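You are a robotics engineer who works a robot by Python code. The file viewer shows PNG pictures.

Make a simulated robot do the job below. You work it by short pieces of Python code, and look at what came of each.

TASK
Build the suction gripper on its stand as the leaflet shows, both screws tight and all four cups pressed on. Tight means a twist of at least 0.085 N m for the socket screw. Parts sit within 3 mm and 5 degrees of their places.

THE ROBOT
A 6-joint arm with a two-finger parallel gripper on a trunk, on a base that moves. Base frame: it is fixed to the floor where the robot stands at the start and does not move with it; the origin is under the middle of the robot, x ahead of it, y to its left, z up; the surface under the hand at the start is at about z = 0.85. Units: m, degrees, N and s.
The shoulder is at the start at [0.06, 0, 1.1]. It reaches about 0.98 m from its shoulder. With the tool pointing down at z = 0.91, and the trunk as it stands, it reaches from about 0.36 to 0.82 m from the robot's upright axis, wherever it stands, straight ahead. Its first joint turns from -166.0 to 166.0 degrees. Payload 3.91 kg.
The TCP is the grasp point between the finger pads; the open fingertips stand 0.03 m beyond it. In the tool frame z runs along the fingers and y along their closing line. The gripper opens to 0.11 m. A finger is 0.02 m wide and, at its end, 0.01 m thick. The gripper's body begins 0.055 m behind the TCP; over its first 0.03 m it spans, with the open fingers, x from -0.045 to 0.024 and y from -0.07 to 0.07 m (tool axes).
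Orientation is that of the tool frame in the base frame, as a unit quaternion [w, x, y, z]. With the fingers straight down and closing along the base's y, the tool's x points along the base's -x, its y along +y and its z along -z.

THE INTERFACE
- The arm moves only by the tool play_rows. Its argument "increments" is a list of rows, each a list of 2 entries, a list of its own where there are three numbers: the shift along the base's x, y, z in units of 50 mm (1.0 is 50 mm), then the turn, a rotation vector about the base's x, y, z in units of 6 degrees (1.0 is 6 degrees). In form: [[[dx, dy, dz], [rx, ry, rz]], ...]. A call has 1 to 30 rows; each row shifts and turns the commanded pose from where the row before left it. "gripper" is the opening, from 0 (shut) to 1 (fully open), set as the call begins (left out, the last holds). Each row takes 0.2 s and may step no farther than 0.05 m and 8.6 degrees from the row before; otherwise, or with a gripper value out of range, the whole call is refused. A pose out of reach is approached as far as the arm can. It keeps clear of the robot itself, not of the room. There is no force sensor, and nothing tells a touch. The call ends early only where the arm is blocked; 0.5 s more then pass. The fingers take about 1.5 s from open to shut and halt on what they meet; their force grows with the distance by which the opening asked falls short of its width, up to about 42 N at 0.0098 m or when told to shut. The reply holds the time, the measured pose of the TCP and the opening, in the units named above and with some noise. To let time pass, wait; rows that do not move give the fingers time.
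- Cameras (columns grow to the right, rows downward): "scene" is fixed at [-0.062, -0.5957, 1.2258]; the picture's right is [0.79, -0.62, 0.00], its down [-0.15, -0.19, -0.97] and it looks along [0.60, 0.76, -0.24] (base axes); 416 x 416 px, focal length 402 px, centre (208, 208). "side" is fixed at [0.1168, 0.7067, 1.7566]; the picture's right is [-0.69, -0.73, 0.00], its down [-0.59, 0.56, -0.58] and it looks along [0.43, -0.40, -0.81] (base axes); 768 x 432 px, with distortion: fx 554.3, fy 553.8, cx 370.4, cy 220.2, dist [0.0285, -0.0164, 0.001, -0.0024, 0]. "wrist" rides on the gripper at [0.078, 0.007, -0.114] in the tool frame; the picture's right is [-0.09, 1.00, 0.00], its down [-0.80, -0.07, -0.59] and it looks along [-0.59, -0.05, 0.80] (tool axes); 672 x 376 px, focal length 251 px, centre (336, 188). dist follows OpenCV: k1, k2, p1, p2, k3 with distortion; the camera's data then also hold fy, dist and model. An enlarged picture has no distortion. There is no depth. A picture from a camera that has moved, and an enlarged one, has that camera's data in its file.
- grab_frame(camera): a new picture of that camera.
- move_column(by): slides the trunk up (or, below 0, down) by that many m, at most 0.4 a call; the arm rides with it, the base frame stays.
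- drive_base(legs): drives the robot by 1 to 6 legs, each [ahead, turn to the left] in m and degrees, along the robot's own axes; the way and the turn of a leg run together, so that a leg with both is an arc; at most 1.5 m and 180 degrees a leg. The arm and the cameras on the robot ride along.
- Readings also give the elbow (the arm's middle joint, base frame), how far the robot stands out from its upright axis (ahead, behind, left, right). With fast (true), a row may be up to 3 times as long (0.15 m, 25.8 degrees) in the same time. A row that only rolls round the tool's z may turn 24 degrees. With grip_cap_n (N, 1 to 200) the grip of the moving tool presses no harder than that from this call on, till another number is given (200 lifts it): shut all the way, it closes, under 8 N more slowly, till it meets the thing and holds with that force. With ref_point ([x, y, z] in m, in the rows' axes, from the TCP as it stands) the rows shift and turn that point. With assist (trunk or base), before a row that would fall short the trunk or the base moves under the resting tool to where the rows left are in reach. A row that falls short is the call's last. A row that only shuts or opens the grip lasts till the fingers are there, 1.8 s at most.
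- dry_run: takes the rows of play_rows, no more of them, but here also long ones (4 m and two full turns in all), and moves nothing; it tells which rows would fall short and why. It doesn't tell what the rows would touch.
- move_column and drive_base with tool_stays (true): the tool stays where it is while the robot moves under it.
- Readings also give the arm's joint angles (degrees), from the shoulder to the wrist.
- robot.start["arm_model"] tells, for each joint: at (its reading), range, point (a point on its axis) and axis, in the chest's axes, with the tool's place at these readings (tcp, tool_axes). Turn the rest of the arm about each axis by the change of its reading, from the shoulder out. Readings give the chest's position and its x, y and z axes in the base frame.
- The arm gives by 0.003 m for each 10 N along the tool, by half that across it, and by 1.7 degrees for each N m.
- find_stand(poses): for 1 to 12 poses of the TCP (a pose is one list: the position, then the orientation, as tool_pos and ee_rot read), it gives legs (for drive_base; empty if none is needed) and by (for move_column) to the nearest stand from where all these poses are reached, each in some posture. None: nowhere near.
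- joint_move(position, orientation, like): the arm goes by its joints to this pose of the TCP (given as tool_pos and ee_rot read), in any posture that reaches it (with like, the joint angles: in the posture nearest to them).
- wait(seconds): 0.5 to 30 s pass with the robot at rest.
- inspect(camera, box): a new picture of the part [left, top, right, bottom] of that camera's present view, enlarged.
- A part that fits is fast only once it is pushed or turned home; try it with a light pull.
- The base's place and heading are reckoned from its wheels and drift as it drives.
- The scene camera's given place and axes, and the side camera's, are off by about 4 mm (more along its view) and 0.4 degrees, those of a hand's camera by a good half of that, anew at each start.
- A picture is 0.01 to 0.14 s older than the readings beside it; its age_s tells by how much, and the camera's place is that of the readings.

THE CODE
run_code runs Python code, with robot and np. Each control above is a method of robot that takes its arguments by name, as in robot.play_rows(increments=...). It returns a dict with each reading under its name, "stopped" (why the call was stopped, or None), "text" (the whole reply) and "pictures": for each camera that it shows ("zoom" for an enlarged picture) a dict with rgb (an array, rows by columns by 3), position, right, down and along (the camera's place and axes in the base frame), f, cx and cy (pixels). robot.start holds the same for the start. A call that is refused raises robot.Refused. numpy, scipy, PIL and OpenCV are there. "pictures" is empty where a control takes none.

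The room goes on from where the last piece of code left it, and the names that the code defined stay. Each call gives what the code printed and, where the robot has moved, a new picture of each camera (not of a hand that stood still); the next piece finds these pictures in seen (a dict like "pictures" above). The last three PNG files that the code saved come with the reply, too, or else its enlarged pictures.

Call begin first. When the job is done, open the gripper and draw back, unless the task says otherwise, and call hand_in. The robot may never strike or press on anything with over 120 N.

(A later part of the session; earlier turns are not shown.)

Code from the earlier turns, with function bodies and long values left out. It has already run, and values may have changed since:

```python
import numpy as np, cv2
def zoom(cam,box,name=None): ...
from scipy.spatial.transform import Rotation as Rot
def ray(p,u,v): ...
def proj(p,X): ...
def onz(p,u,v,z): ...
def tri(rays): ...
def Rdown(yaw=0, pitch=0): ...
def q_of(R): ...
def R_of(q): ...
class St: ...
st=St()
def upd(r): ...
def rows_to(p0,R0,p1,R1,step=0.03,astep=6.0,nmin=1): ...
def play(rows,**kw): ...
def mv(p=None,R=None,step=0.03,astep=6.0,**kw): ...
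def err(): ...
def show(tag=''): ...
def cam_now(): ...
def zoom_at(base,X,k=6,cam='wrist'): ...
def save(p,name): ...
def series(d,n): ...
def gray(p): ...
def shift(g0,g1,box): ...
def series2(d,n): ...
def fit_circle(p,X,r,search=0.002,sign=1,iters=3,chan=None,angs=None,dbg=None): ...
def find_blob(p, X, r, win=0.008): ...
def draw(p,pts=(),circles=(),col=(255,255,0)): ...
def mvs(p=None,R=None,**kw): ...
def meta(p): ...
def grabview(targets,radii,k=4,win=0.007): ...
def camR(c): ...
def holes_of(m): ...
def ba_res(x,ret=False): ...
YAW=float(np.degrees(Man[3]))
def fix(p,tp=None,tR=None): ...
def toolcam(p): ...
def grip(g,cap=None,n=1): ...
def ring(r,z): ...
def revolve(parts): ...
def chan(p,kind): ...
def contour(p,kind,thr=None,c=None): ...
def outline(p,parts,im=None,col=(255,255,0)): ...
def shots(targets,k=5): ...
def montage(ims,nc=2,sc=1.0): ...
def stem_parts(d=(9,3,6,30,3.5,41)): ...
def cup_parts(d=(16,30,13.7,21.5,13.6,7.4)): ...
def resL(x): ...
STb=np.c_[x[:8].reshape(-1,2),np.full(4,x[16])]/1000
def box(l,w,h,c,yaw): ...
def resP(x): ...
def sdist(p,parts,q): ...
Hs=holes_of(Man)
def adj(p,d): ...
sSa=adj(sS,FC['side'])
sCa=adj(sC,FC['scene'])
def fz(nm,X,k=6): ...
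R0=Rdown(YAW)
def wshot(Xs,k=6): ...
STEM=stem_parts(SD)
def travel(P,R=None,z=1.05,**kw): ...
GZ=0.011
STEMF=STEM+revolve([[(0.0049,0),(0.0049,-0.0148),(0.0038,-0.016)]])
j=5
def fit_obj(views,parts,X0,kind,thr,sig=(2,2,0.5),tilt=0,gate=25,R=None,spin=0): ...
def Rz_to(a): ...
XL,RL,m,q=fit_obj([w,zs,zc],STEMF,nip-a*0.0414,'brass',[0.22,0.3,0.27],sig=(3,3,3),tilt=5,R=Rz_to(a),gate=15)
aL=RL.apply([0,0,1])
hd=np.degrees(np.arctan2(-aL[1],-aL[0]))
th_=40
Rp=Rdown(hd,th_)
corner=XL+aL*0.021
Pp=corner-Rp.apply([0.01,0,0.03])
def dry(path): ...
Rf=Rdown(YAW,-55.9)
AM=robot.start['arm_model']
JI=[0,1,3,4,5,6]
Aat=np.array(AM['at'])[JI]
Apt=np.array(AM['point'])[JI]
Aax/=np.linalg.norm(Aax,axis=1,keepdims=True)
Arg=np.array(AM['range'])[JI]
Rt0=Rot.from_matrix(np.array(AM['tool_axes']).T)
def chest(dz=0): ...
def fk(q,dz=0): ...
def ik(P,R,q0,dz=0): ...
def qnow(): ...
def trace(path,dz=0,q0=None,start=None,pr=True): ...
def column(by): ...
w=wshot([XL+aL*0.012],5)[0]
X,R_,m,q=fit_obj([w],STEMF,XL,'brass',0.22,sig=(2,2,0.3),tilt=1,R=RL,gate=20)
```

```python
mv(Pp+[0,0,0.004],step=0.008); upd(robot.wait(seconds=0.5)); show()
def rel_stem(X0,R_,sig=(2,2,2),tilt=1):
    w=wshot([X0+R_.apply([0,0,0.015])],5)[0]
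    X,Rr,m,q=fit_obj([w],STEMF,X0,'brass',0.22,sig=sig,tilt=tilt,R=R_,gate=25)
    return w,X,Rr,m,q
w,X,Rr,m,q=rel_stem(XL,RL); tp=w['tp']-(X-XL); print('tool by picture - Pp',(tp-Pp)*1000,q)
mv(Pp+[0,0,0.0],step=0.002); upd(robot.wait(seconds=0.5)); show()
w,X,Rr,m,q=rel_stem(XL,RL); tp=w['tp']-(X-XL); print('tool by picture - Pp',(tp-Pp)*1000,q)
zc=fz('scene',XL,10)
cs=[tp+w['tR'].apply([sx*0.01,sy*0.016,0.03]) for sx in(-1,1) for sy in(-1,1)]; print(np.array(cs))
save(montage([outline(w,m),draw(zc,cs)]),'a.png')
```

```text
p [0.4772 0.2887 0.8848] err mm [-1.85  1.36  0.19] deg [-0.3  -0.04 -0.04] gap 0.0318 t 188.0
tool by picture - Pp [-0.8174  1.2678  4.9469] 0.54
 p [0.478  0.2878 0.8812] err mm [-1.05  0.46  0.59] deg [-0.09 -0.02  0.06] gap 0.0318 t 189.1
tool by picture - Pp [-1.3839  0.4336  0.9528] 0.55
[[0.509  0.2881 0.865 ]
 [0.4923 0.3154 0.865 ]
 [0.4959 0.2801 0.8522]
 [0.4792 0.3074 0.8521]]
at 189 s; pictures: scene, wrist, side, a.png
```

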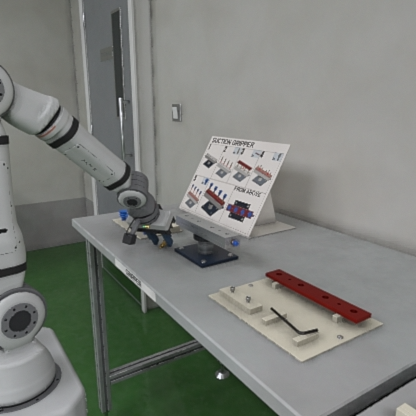

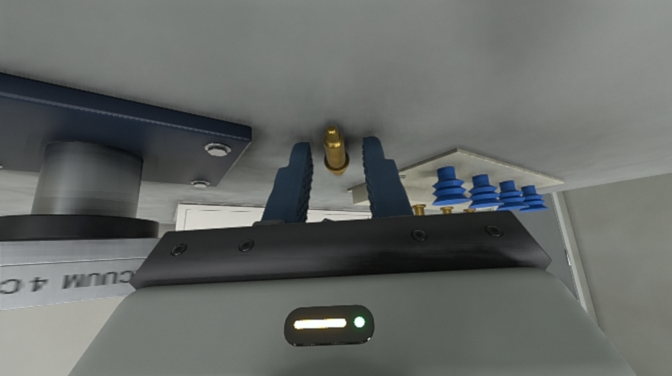

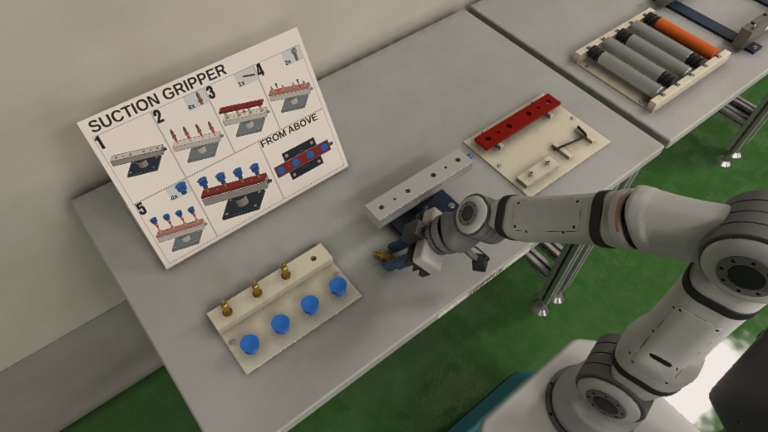

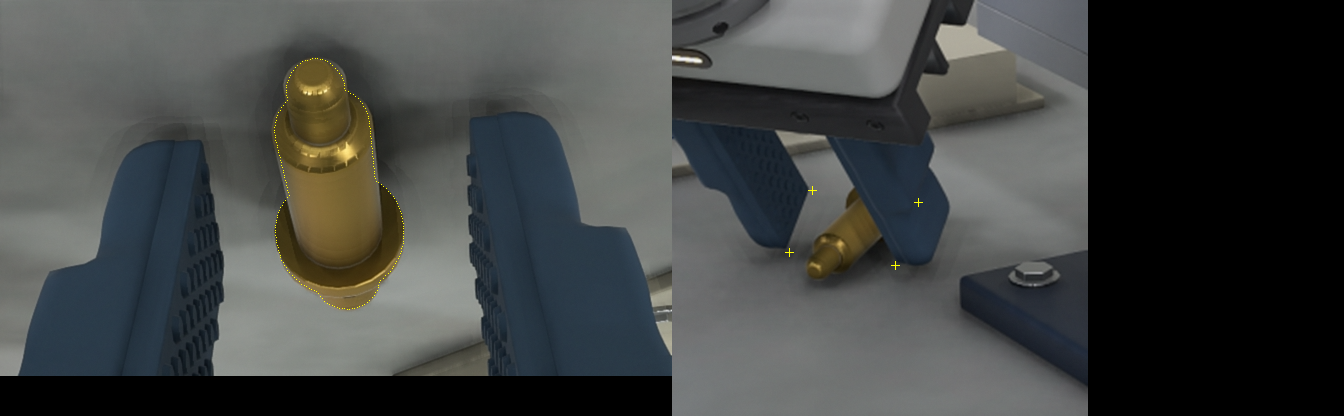

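```python
mv(Pp+[0.0018,0.0003,-0.0016],step=0.001); show()
grip(0,cap=30,n=2); upd(robot.wait(seconds=1.0)); show('closed')
w1,X,Rr,m1,q=rel_stem(XL,RL,tilt=3); Xt=w1['tR'].inv().apply(X-w1['tp']); Rt=w1['tR'].inv()*Rr; print('in tool',Xt*1000,Rt.apply([0,0,1]),q)
mv(st.cp+[0,0,0.012],step=0.003); upd(robot.wait(seconds=2.0)); show('up')
w2,X,Rr,m2,q=rel_stem(st.p+st.R.apply(Xt),st.R*Rt,tilt=3); Xt=w2['tR'].inv().apply(X-w2['tp']); Rt=w2['tR'].inv()*Rr; print('in tool',Xt*1000,Rt.apply([0,0,1]),q)
# a few quick small moves, low over the table
for d in ([0,0.02,0.004],[0,-0.02,0],[-0.02,0,0],[0.02,0,-0.004]):
    mv(st.cp+d); print(st.gap)
w3,X,Rr,m3,q=rel_stem(st.p+st.R.apply(Xt),st.R*Rt,tilt=3); Xt=w3['tR'].inv().apply(X-w3['tp']); Rt=w3['tR'].inv()*Rr; print('in tool',Xt*1000,Rt.apply([0,0,1]),q)
save(montage([outline(w1,m1),outline(w2,m2),outline(w3,m3),outline(fz('scene',X,10),m3)]),'a.png')
```

```text
p [0.4808 0.2889 0.8813] err mm [-0.05  1.26  2.29] deg [-0.2  -0.01 -0.  ] gap 0.0318 t 190.0
closed p [0.4811 0.2874 0.8821] err mm [ 0.25 -0.24  3.09] deg [-0.16 -0.15  0.02] gap 0.0107 t 192.6
in tool [-9.3975 -0.0107 35.5978] [ 0.8274  0.0036 -0.5616] 0.41
up p [0.4809 0.2888 0.8907] err mm [ 0.05  1.16 -0.31] deg [-0.16 -0.15  0.02] gap 0.0107 t 195.7
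in tool [-9.4879 -0.011  35.7545] [ 0.8273  0.003  -0.5617] 0.45
0.0107
0.0107
0.0107
0.0107
in tool [-9.2632  0.0034 35.3939] [ 0.8261  0.0029 -0.5636] 0.46
at 198 s; pictures: scene, wrist, side, a.png
```

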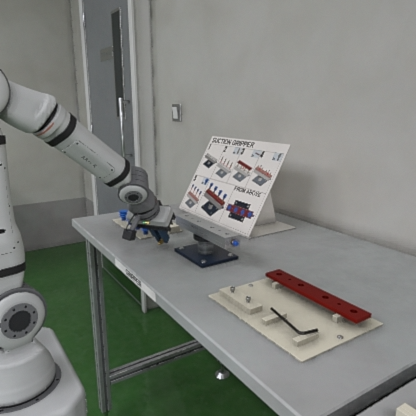

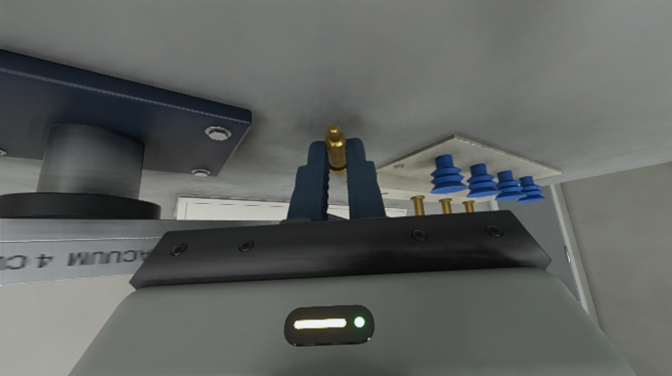

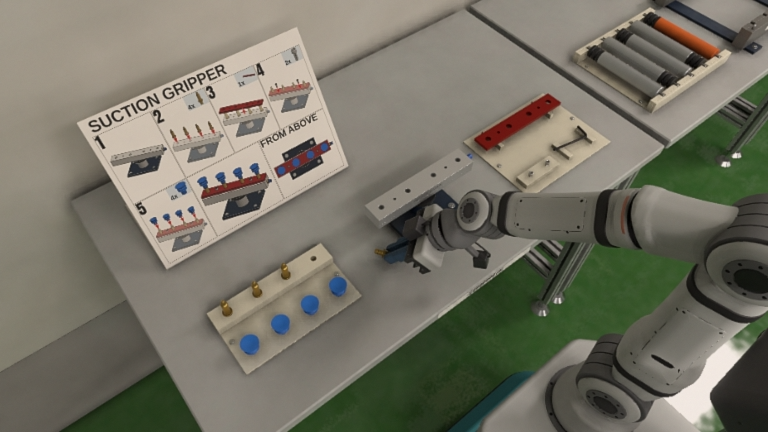

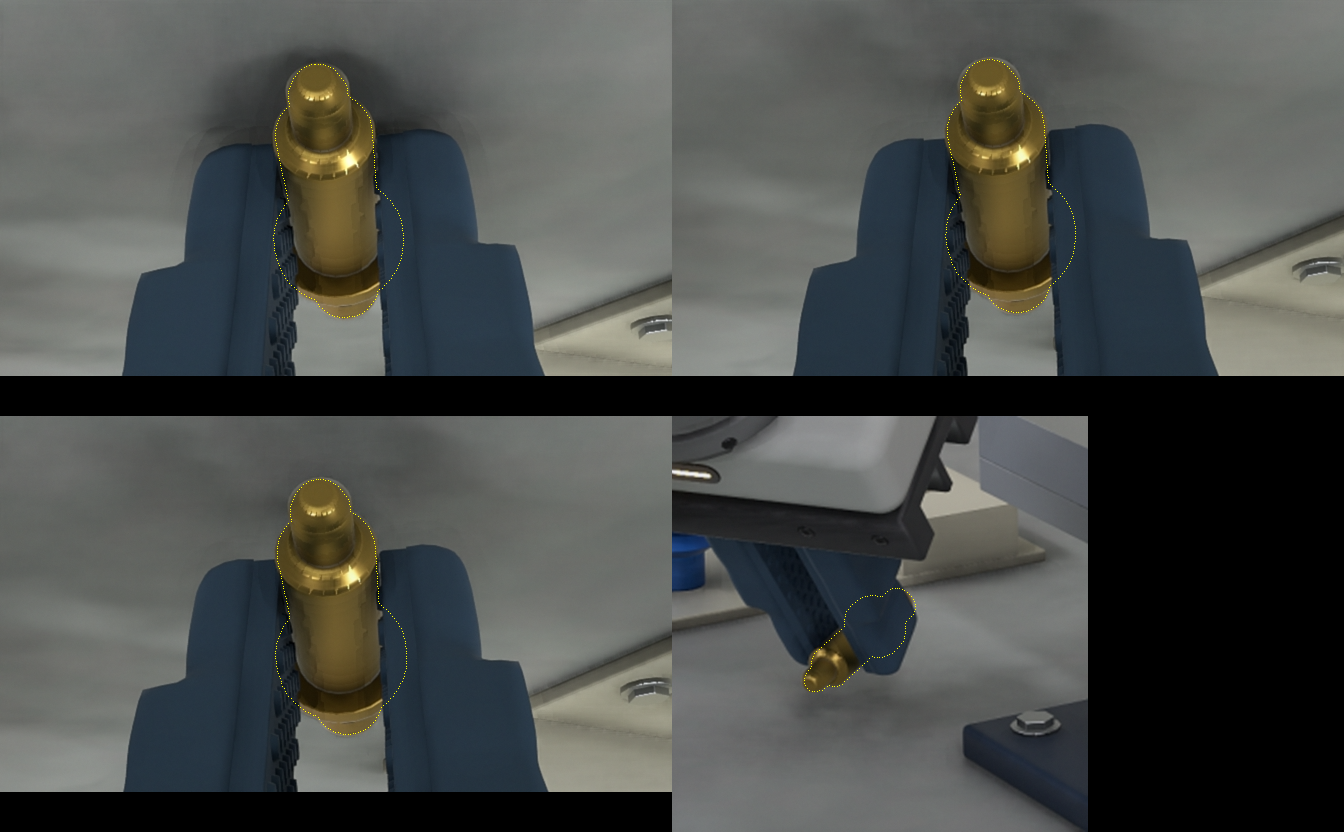

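```python
def held(lo=0.004):
    if st.gap<lo: raise RuntimeError('lost the part, gap %.4f at %s'%(st.gap,st.p))
def slow(P=None,R=None,step=0.012,astep=4,lo=0.004,seg=6):
    P=st.cp if P is None else np.array(P,float); R=st.cR if R is None else R
    p0,R_=st.cp.copy(),st.cR; rv=(R*R_.inv()).as_rotvec()
    n=int(np.ceil(max(np.linalg.norm(P-p0)/step,np.degrees(np.linalg.norm(rv))/astep,1)))
    w=np.minimum(np.minimum(np.arange(n+2)+1,np.arange(n+2)[::-1]+1),2.).astype(float); w/=w.sum()
    rows=[[list(map(float,(P-p0)*a/0.05)),list(map(float,np.degrees(rv)*a/6))] for a in w]
    play(rows); st.cp=P.copy(); st.cR=R
    if st.stopped: raise RuntimeError('stopped')
    if lo: held(lo)
slow([0.455,0.30,0.96]); show()
slow([0.46,0.32,1.0],Rdown(hd,0)); show()
column(0.29); held(); print(st.r['joint angles'])
a_t=Rt.apply([0,0,1]); pit=-np.degrees(np.arctan2(a_t[0],-a_t[2])); print(pit)
Rf=Rdown(YAW,pit); Rf=Rz_to(Rf.apply(a_t)).inv()*Rf; print(Rf.apply(a_t))
Pf=Hs[5]+[0,0,0.021]-Rf.apply(Xt); print(Pf)
trace([([0.48,0.31,1.03],R0),(Pf+[0,0,0.04],Rf),(Pf-[0,0,0.025],Rf)])
```

```text
p [0.4545 0.3002 0.9621] err mm [-0.5  0.2  2.1] deg [ 0.16  0.2  -0.09] gap 0.0107 t 200.5
 p [0.4585 0.3215 1.0001] err mm [-1.5  1.5  0.1] deg [ 0.17 -0.19 -0.2 ] gap 0.0107 t 203.3
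column p [0.4586 0.3205 0.9996] err mm [-1.4  0.5 -0.4] deg [ 0.2 -0.3 -0.2] gap 0.0107 t 208.5
[-25.3, 21.7, 0.0, 125.2, 0.1, 32.8, -11.5]
-55.69702411227675
[0. 0. 1.]
[0.5732 0.2624 0.9839]
   [0.48 0.31 1.03] [-23.  20. 121.  -0.  39.  24.] margin 23 min|j5| 34 
   [0.573 0.262 1.024] [-11.  57.  69.  10. 109.  10.] margin 6 min|j5| 34 
   [0.573 0.262 0.959] [-11.  63.  68.  10. 104.   9.] margin 6 min|j5| 34
at 208 s; pictures: scene, wrist, side
```

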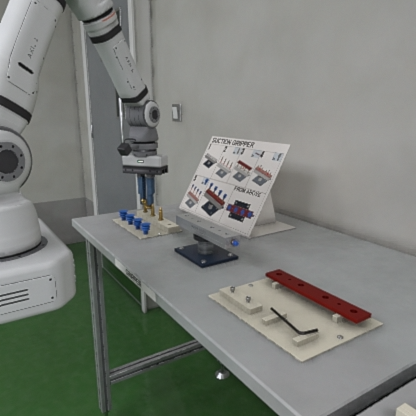

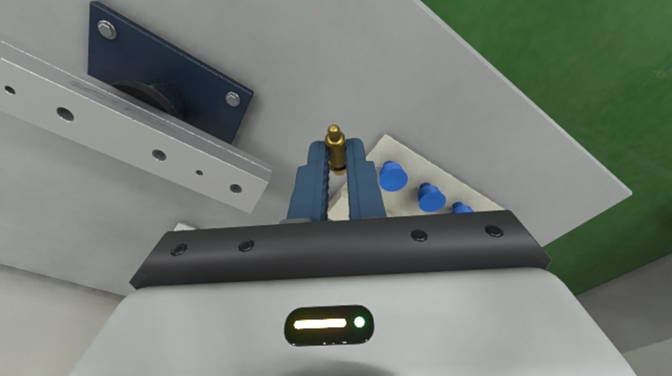

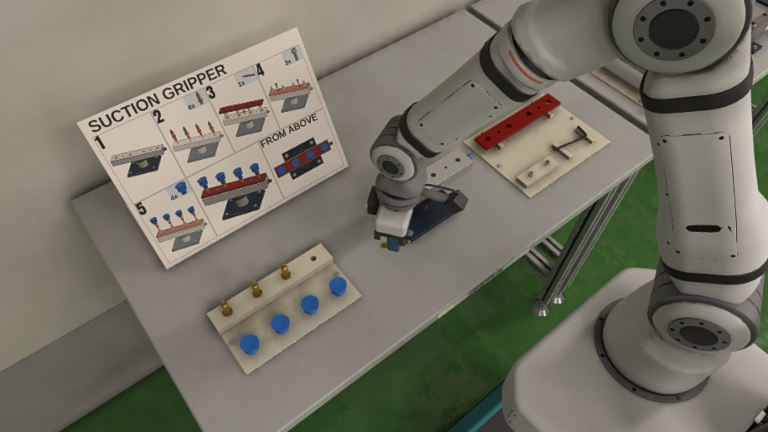

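```python
slow([0.47,0.32,1.02],R0); show()
rows=rows_to(st.cp,st.cR,Pf+[0,0,0.03],Rf,0.5,60)+rows_to(Pf+[0,0,0.03],Rf,Pf-[0,0,0.025],Rf,0.5,60)
r=robot.dry_run(increments=rows); print(r['text'])
if 'would fall short: row' not in r['text']:
    slow(Pf+[0,0,0.03],Rf); show()
    slow(Pf); upd(robot.wait(seconds=0.5)); show()
    Xg=st.cp+st.cR.apply(Xt)
    vs=[fz('scene',Xg,10),fz('side',Xg+[0,0,0.005],12)]
    X,Rr,m,q=fit_obj(vs,STEMF,Xg,'brass',[0.27,0.3],sig=(3,3,3),tilt=1,gate=12); print('fixed cams: stem-hole',(X-Hs[j])*1000,Rr.apply([0,0,1]),q)
    w=wshot([Xg],5)[0]
    def ov(p,m,circ=()):
        return outline(p,m,draw(p,circles=circ,col=(0,255,0)))
    save(montage([ov(p,m,[(Hs[j],0.0053)]) for p in vs+[w]]),'a.png')
```

```text
p [0.4681 0.3217 1.0208] err mm [-1.9  1.7  0.8] deg [-0.01 -0.23 -0.19] gap 0.0107 t 211.3
every row is in reach
 p [0.5723 0.2644 1.0141] err mm [-0.94  2.05  0.2 ] deg [ 0.05 -0.15 -0.1 ] gap 0.0107 t 214.8
 p [0.5728 0.266  0.9849] err mm [-0.44  3.65  1.  ] deg [-0.06 -0.14 -0.05] gap 0.0107 t 216.5
fixed cams: stem-hole [-1.0898  3.5252 21.5528] [-0.0222  0.0019  0.9998] 0.56
at 217 s; pictures: scene, wrist, side, a.png
```

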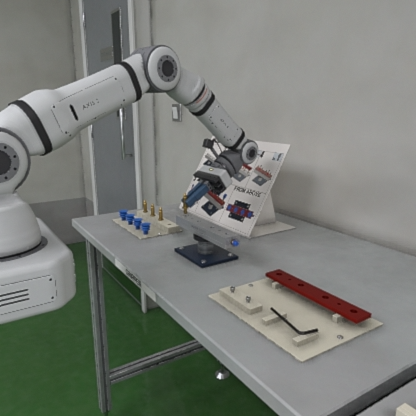

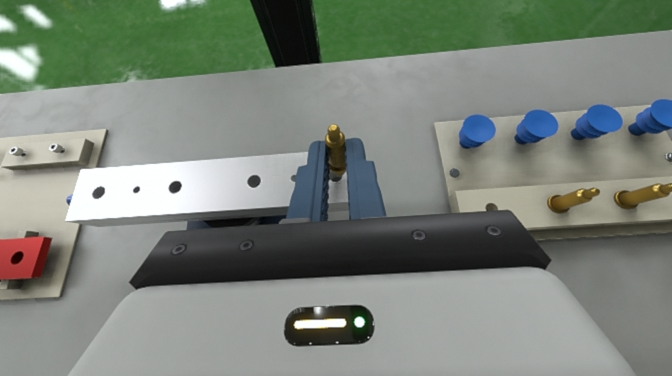

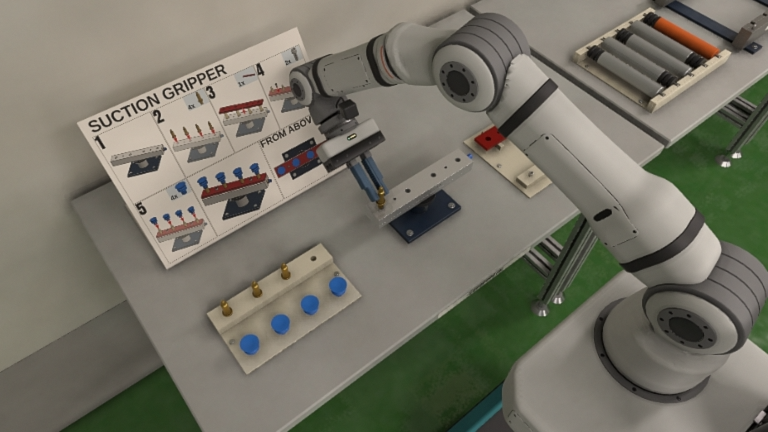

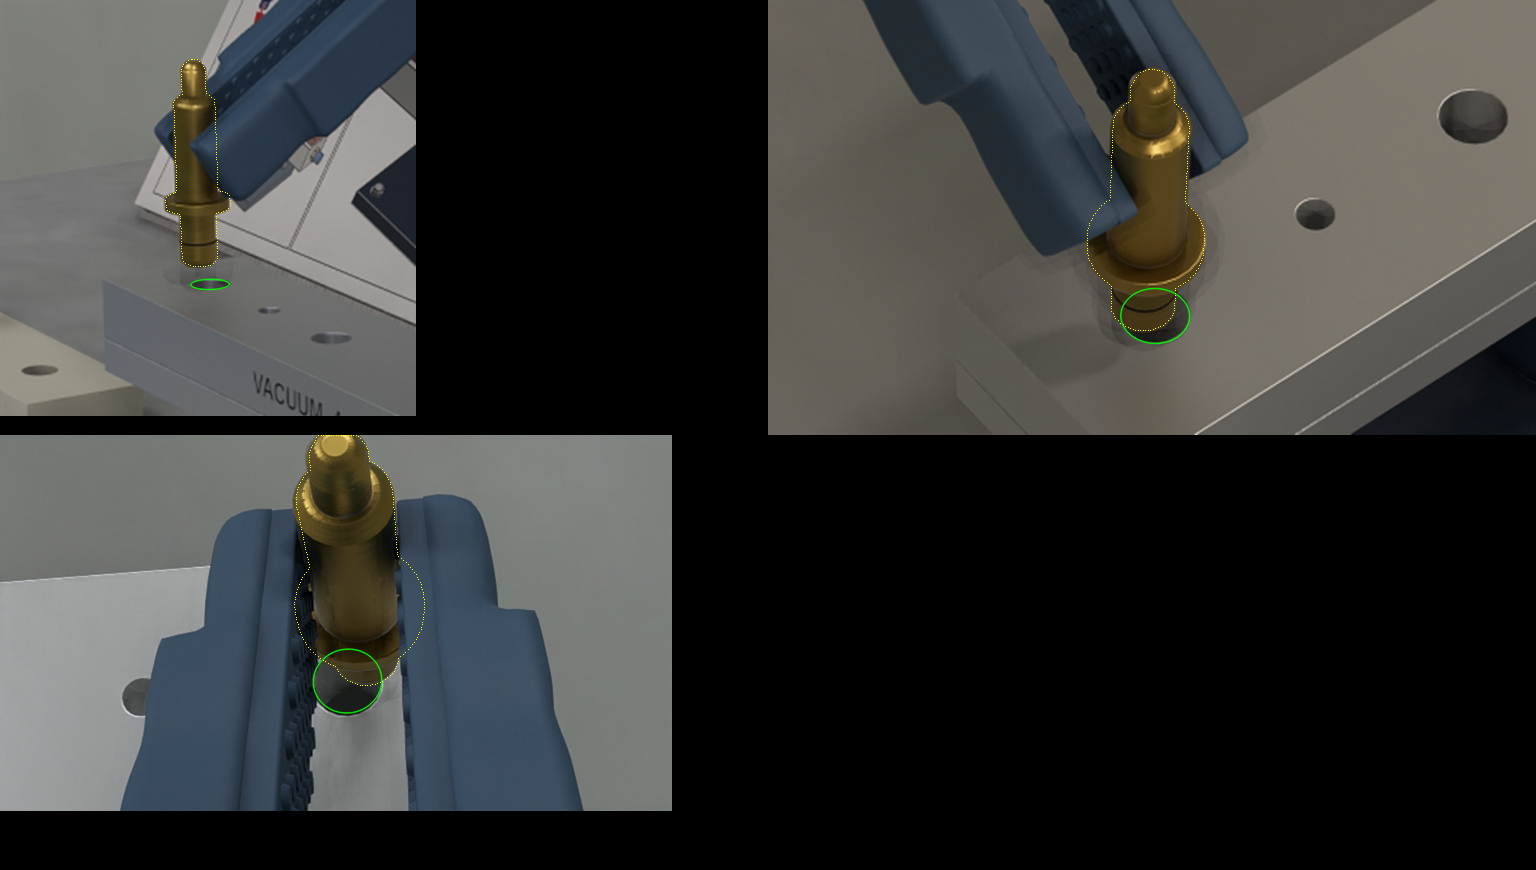

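```python
def meas_stem(Xg,tilt=1.0):
    vs=[fz('scene',Xg+[0,0,0.003],10),fz('side',Xg+[0,0,0.005],12)]
    X,Rr,m,q=fit_obj(vs,STEMF,Xg,'brass',[0.27,0.3],sig=(4,4,4),tilt=tilt,gate=18)
    X,Rr,m,q=fit_obj(vs,STEMF,X,'brass',[0.27,0.3],sig=(4,4,4),tilt=tilt,gate=5,R=Rr)
    return X,Rr.apply([0,0,1]),m,q,vs
def shift_about(pivot,dR,d,**kw):
    P=pivot+dR.apply(st.cp-pivot)+d
    mv(P,dR*st.cR,**kw)
def servo_stem(j,X,h=0.0185,tol=0.00035,n=8):
    for k in range(n):
        upd(robot.wait(seconds=0.5)); held()
        X,a,m,q,vs=meas_stem(X); tip=X-a*0.015; e=tip-(Hs[j]+[0,0,h-0.015]); tl=np.degrees(np.arccos(a[2]))
        print(' tip err mm',(e*1000).round(2),'tilt',round(tl,2),q)
        if np.linalg.norm(e[:2])<tol and abs(e[2])<0.0015 and tl<0.8: break
        if k==n-1: break
        dR=Rz_to(a).inv() if tl>0.5 else Rot.identity()
        d=-e*(1 if np.linalg.norm(e)>0.0012 else 0.8)
        shift_about(tip,dR,d,step=0.003); X=X+d
    return X,a,m,vs
X,a,m,vs=servo_stem(5,X)
save(montage([ov(p,m,[(Hs[j],0.0053)]) for p in vs]),'a.png')
```

```text
tip err mm [-0.74  3.46  3.07] tilt 1.23 0.65
 tip err mm [ 0.6  -0.42 -0.45] tilt 0.2 0.64
 tip err mm [ 0.68 -0.51 -0.32] tilt 0.17 0.64
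 tip err mm [-0.49 -0.63  0.3 ] tilt 0.15 0.66
 tip err mm [-0.32 -0.55 -0.24] tilt 0.21 0.65
 tip err mm [ 0.02  1.02 -0.02] tilt 0.22 0.65
 tip err mm [-0.31  0.17 -0.22] tilt 0.12 0.66
 tip err mm [ 0.73 -0.45  0.38] tilt 0.14 0.66
at 224 s; pictures: scene, wrist, side, a.png
```

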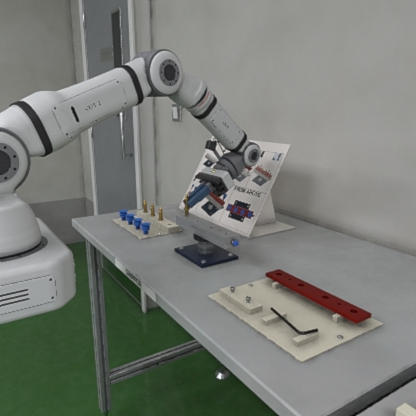

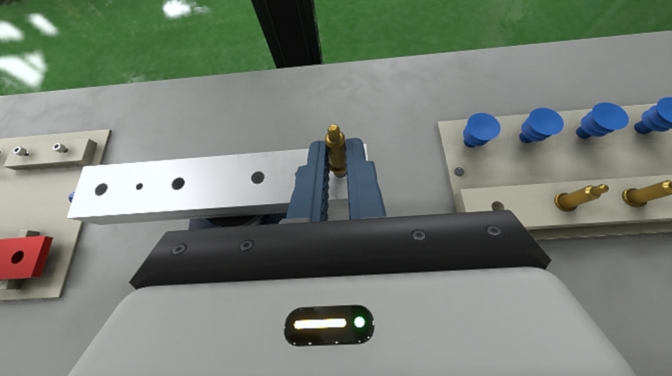

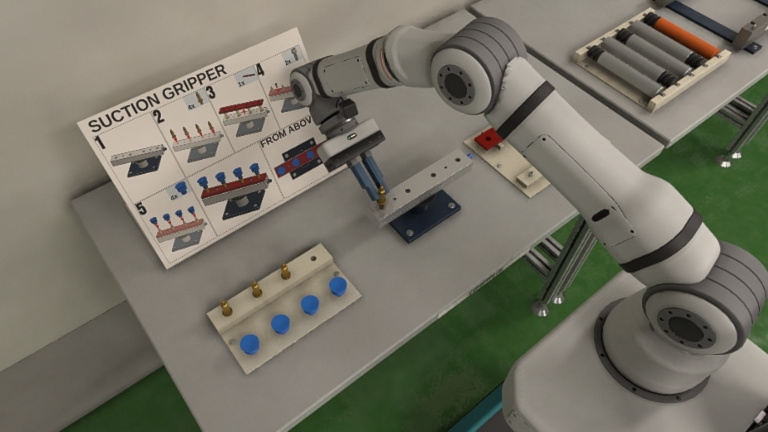

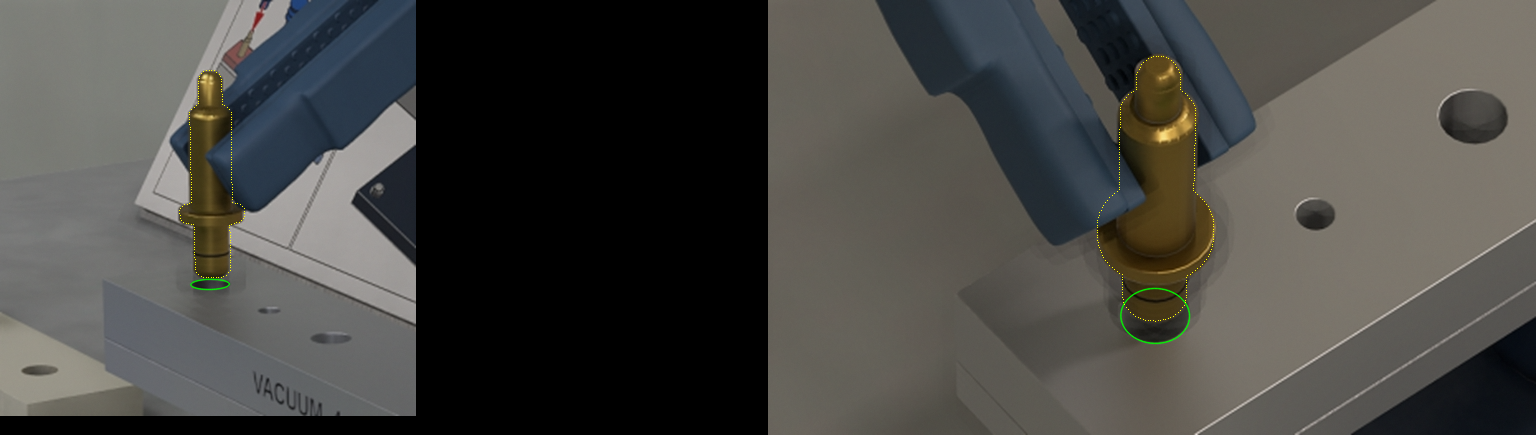

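```python
def down_stem(j,X,steps):
    for dz in steps:
        mv(st.cp+[0,0,-dz/1000],step=0.001); upd(robot.wait(seconds=0.5)); held()
        Xe=X-[0,0,dz/1000]; Xe[2]=max(Xe[2],Hs[j][2])
        X,a,m,q,vs=meas_stem(Xe)
        print(' dz',dz,'collar-hole',((X-Hs[j])*1000).round(2),'axis',np.degrees(a[:2]).round(1),q,'err',err()[0].round(1))
    return X,a,m,vs
mv(st.cp+[-0.0004,0.0003,0])
X,a,m,vs=down_stem(5,X,[2,2,2,3])
save(montage([ov(p,m,[(Hs[j],0.0053)]) for p in vs]),'a.png')
```

```text
dz 2 collar-hole [ 0.02 -0.55 16.92] axis [0.1 0.1] 0.65 err [0.8 1.5 0.7]
 dz 2 collar-hole [ 0.34 -0.47 14.65] axis [ 0.2 -0. ] 0.62 err [-0.4  2.   0.3]
 dz 2 collar-hole [ 0.75 -0.51 12.82] axis [-0.1  0.2] 0.64 err [0.2 1.4 1.7]
 dz 3 collar-hole [ 0.39 -0.48  9.56] axis [0.2 0.1] 0.64 err [-0.3  2.3  0.4]
at 229 s; pictures: scene, wrist, side, a.png
```

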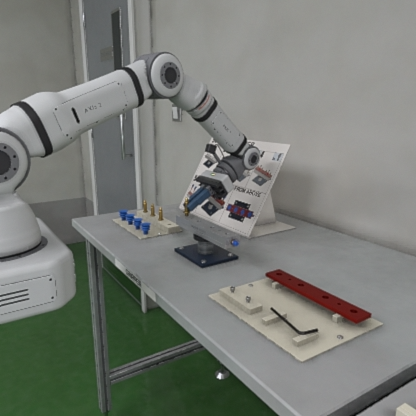

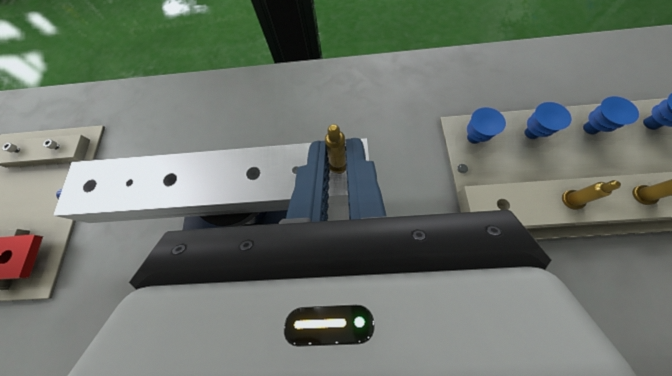

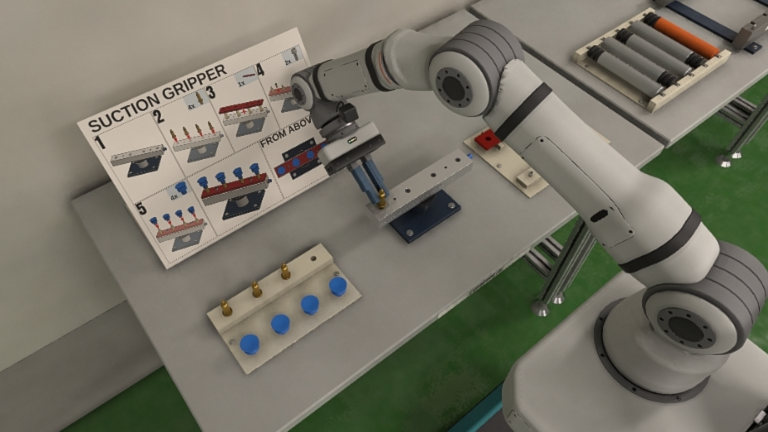

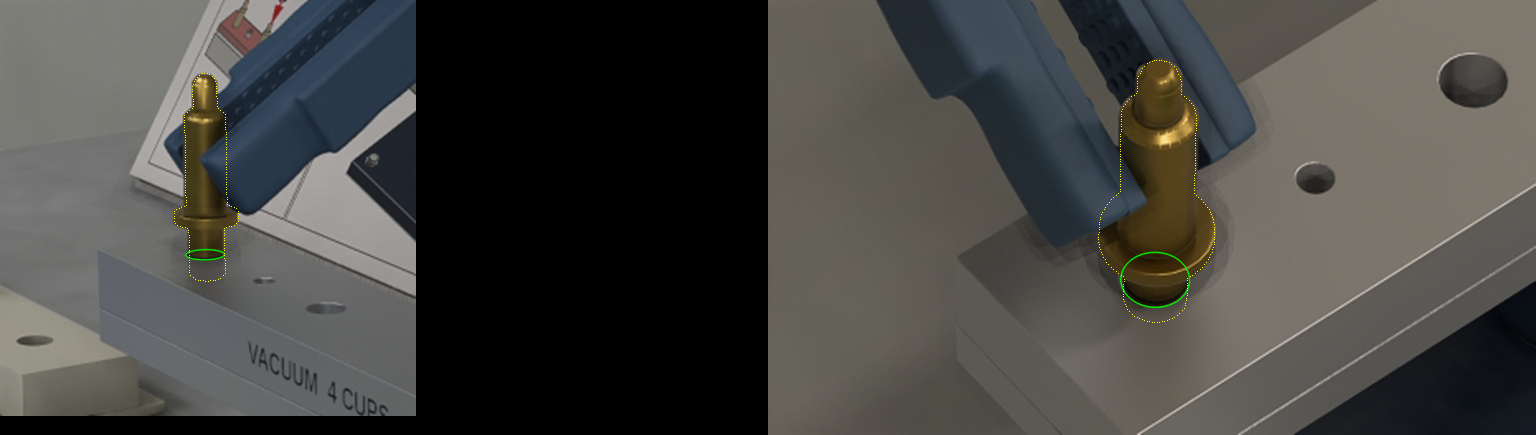

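```python
mv(st.cp+[-0.0004,0.0005,0])
X,a,m,vs=down_stem(5,X,[3,3,2,2,2])
save(montage([ov(p,m,[(Hs[j],0.0053)]) for p in vs]),'a.png')
```

```text
dz 3 collar-hole [0.06 0.2  6.68] axis [-0.   0.1] 0.65 err [0.9 1.6 1.4]
 dz 3 collar-hole [0.32 0.33 3.21] axis [0.1 0.1] 0.69 err [-0.9  2.4  0.7]
 dz 2 collar-hole [0.05 0.23 1.16] axis [0. 0.] 0.7 err [-0.3  2.2  0.8]
 dz 2 collar-hole [0.18 0.2  0.25] axis [0.3 0. ] 0.69 err [-0.2  3.1  2.1]
 dz 2 collar-hole [0.21 0.19 0.23] axis [ 0.4 -0. ] 0.68 err [-0.1  3.1  4. ]
at 236 s; pictures: scene, wrist, side, a.png
```

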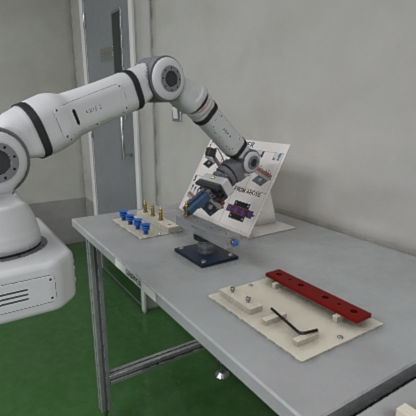

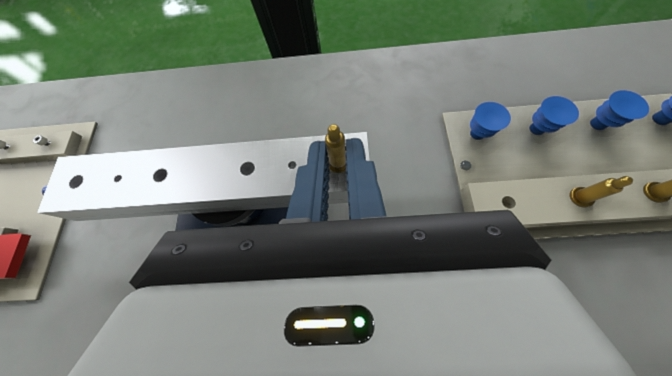

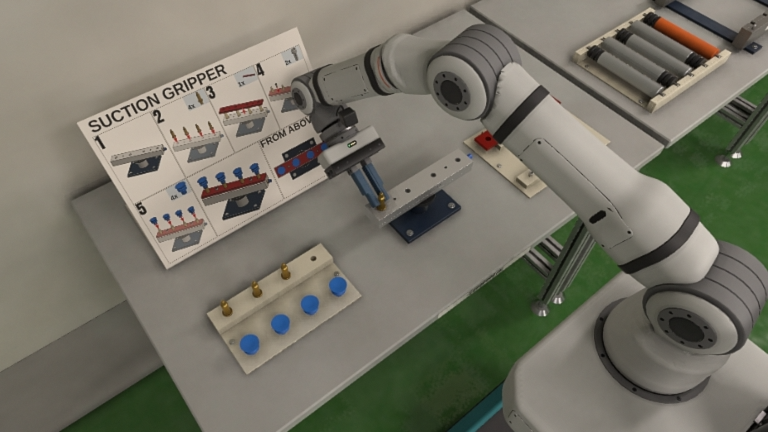

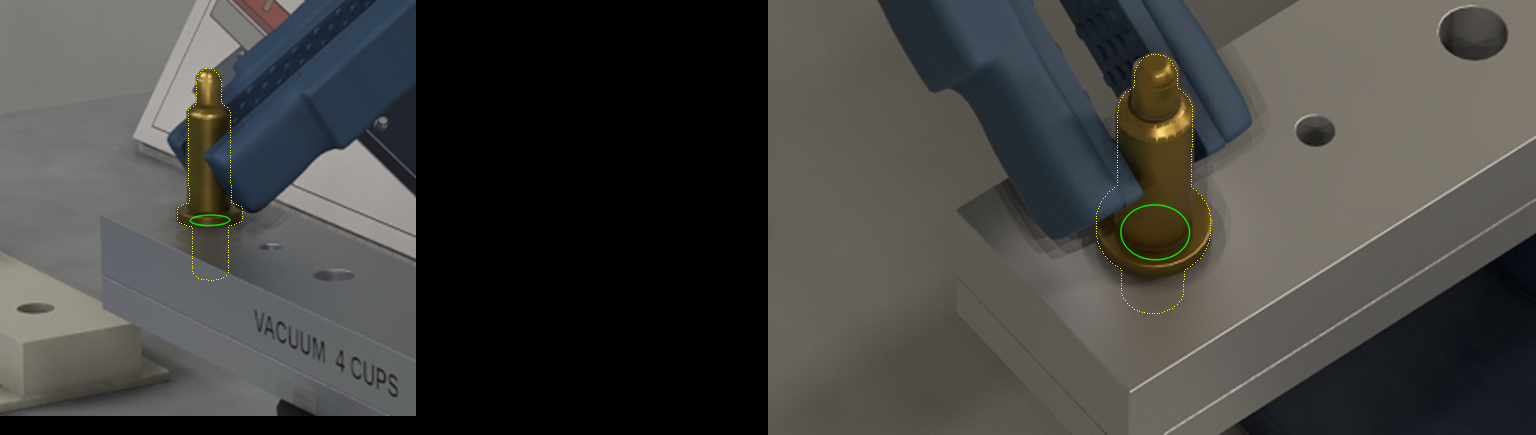

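```python
X,a,m,vs=down_stem(5,X,[-3,-1.5,-1.0])
```

```text
dz -3 collar-hole [0.05 0.3  0.77] axis [0.1 0. ] 0.67 err [-0.4  2.5  0.6]
 dz -1.5 collar-hole [0.01 0.17 1.3 ] axis [-0.1  0.1] 0.68 err [-0.5  2.3 -0.4]
 dz -1.0 collar-hole [0.07 0.39 2.89] axis [-0.   0.2] 0.67 err [-0.5  2.6  1.4]
at 239 s; pictures: scene, wrist, side, 634_zoom.png, 637_zoom.png, 638_zoom.png
```

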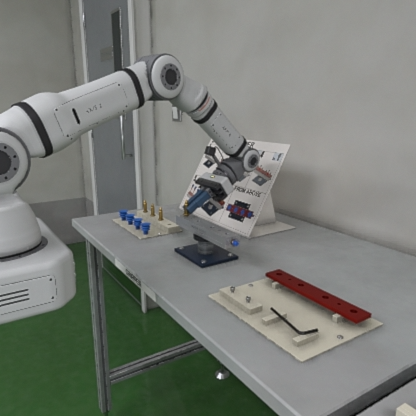

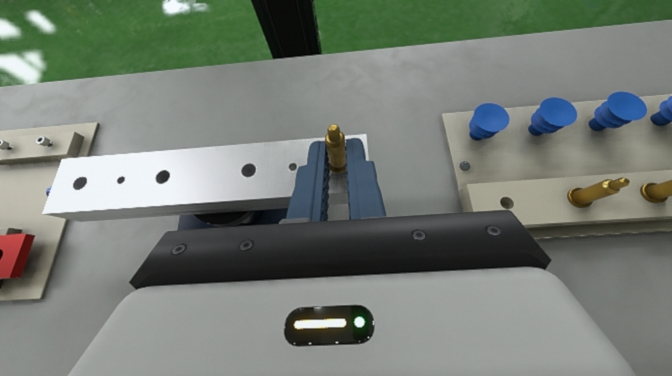

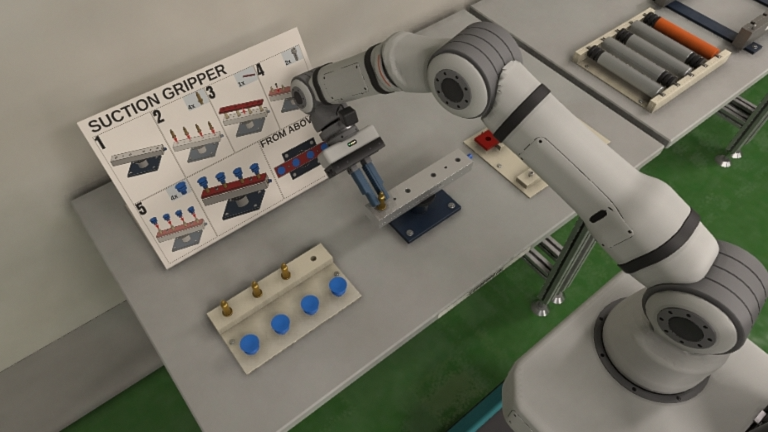

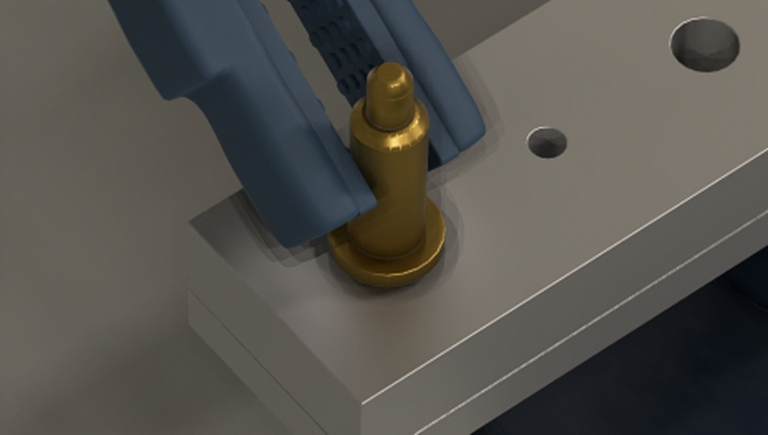

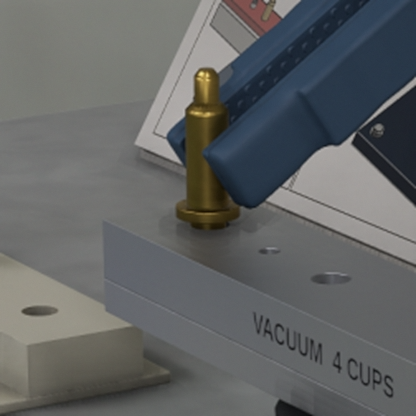

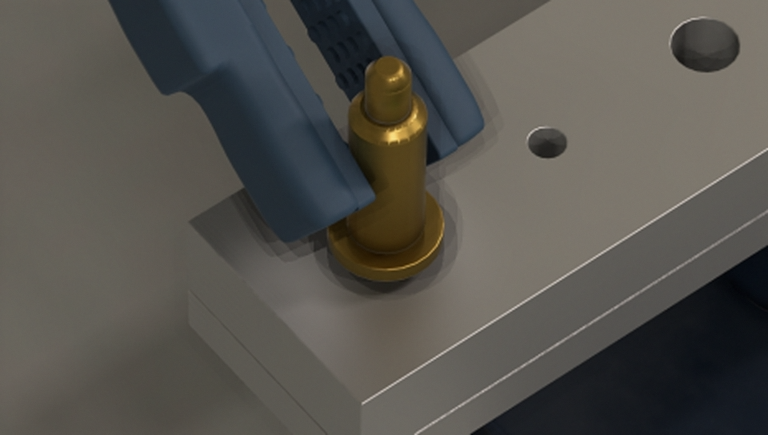

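```python
X,a,m,vs=down_stem(5,X,[3,1.5])
mv(st.cp+[0,0,0.001])
grip(0.03,n=2); upd(robot.wait(seconds=0.5)); show()
slow(st.cp+[0.01,0,0.06],lo=0)
X,a,m,q,vs=meas_stem(Hs[5]); print((X-Hs[5])*1000,a,q)
slow([0.55,0.32,1.05],R0,step=0.03,astep=7,lo=0); show()
column(-0.04)
save(montage([ov(p,m) for p in vs]),'a.png')
```

```text
dz 3 collar-hole [0.02 0.29 0.53] axis [-0.  0.] 0.68 err [0.2 1.4 0.1]
 dz 1.5 collar-hole [0.06 0.36 0.23] axis [0.2 0.1] 0.68 err [0.4 1.5 1.3]
 p [0.574  0.2639 0.9621] err mm [0.07 3.56 0.06] deg [-0.22 -0.24  0.02] gap 0.0297 t 243.3
[0.0056 0.4696 0.3048] [-0.0032 -0.0004  1.    ] 0.71
 p [0.5492 0.3217 1.0514] err mm [-0.8  1.7  1.4] deg [ 0.34 -0.02  0.16] gap 0.0297 t 247.8
column p [0.5485 0.3205 1.0506] err mm [-1.5  0.5  0.6] deg [0.35 0.1  0.16] gap 0.0297 t 249.7
at 250 s; pictures: scene, wrist, side, a.png
```

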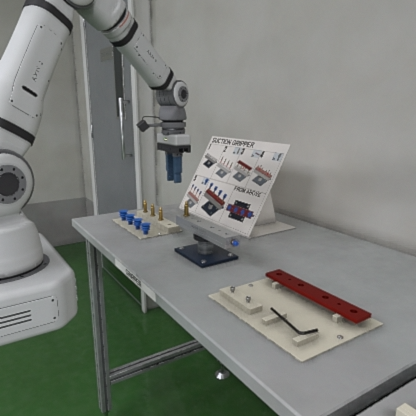

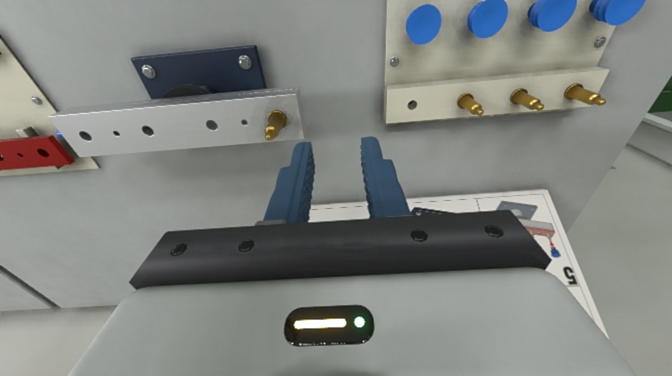

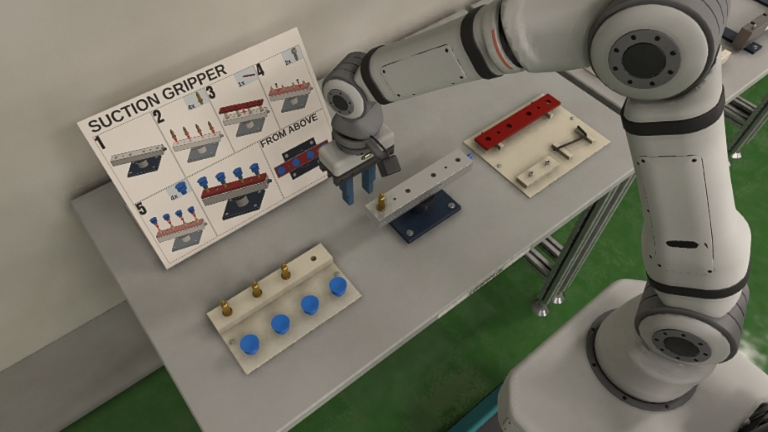

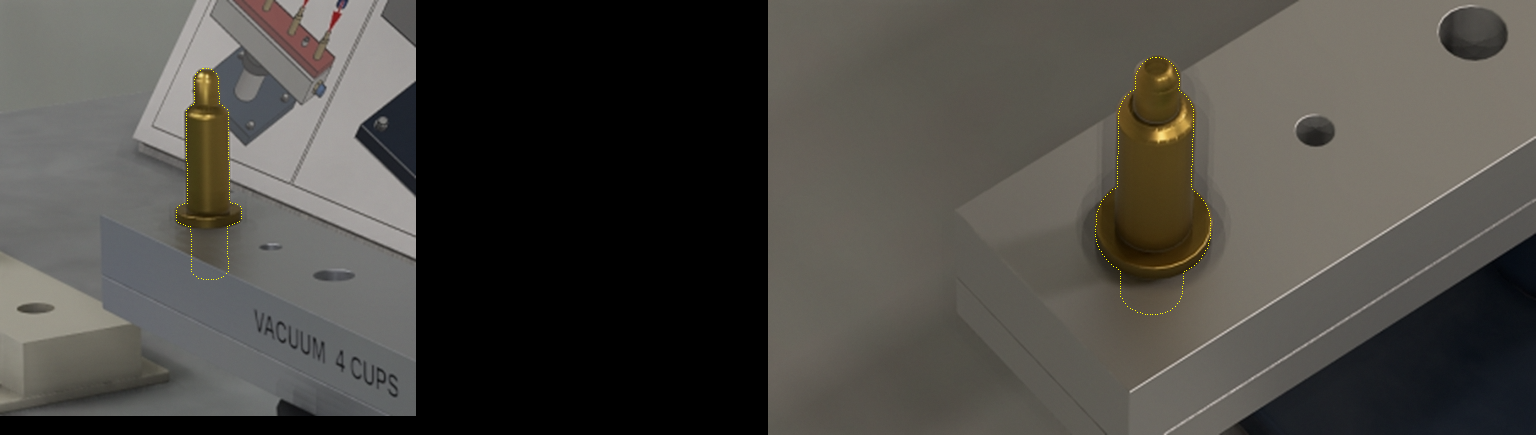

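```python
def pick_stem(i):
    travel(STb[i]+[0,0,0.03+0.05],R0,z=1.04,gripper=0.035/0.11)
    mv(STb[i]+[0.0008,-0.0005,0.03+GZ],step=0.01); upd(robot.wait(seconds=0.5))
    w=wshot([STb[i]+[0,0,0.015]],6)[0]
    X,Rr,m,q=fit_obj([w],STEM,STb[i],'brass',0.22); t=w['tR'].inv().apply(X-w['tp']); print('stem in tool',t*1000,q)
    if abs(t[0])>0.0015 or abs(t[1])>0.001:
        mv(st.cp+w['tR'].apply([t[0],t[1],0]))
    grip(0,cap=30,n=2); upd(robot.wait(seconds=0.7)); held(); show('closed')
    mv(st.cp+[0,0,0.006],step=0.002); mv(st.cp+[0,0,0.014],step=0.004); held()
def inhand(Xt0=(0,0,0.041)):
    w=wshot([st.p+st.R.apply([0,0,0.03])],6)[0]; wt=toolcam(w)
    X,Rr,m,q=fit_obj([wt],STEMF,np.array(Xt0),'brass',0.22,sig=(2,0.3,1),tilt=2,R=Rot.from_euler('x',180,degrees=True),gate=15)
    print('  in hand',(X*1000).round(2),np.degrees(Rr.apply([0,0,1])[:2]).round(1),q,'gap',st.gap); return X,outline(wt,m)
pick_stem(1)
Xt,im1=inhand(); upd(robot.wait(seconds=4)); Xt,im2=inhand()
slow(st.cp+[0,0,0.04]); Xt,im3=inhand()
slow([0.59,0.40,1.04]); Xt,im4=inhand()
save(montage([im1,im2,im3,im4],2,0.7),'a.png')
```

```text
stem in tool [-0.2306 -0.2048 41.967 ] 0.64
closed p [0.5911 0.4635 0.9139] err mm [-1.36 -1.89  1.77] deg [-0.01 -0.23  0.16] gap 0.0107 t 256.1
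  in hand [-0.05 -0.03 41.85] [-0.2  0.4] 0.29 gap 0.0107
  in hand [-0.07 -0.03 41.9 ] [-0.2  0.3] 0.32 gap 0.0107
  in hand [ 0.05  0.1  41.35] [0.4 0.1] 0.32 gap 0.0107
  in hand [-0.08  0.11 41.38] [0.3 0. ] 0.29 gap 0.0107
at 266 s; pictures: scene, wrist, side, a.png
```

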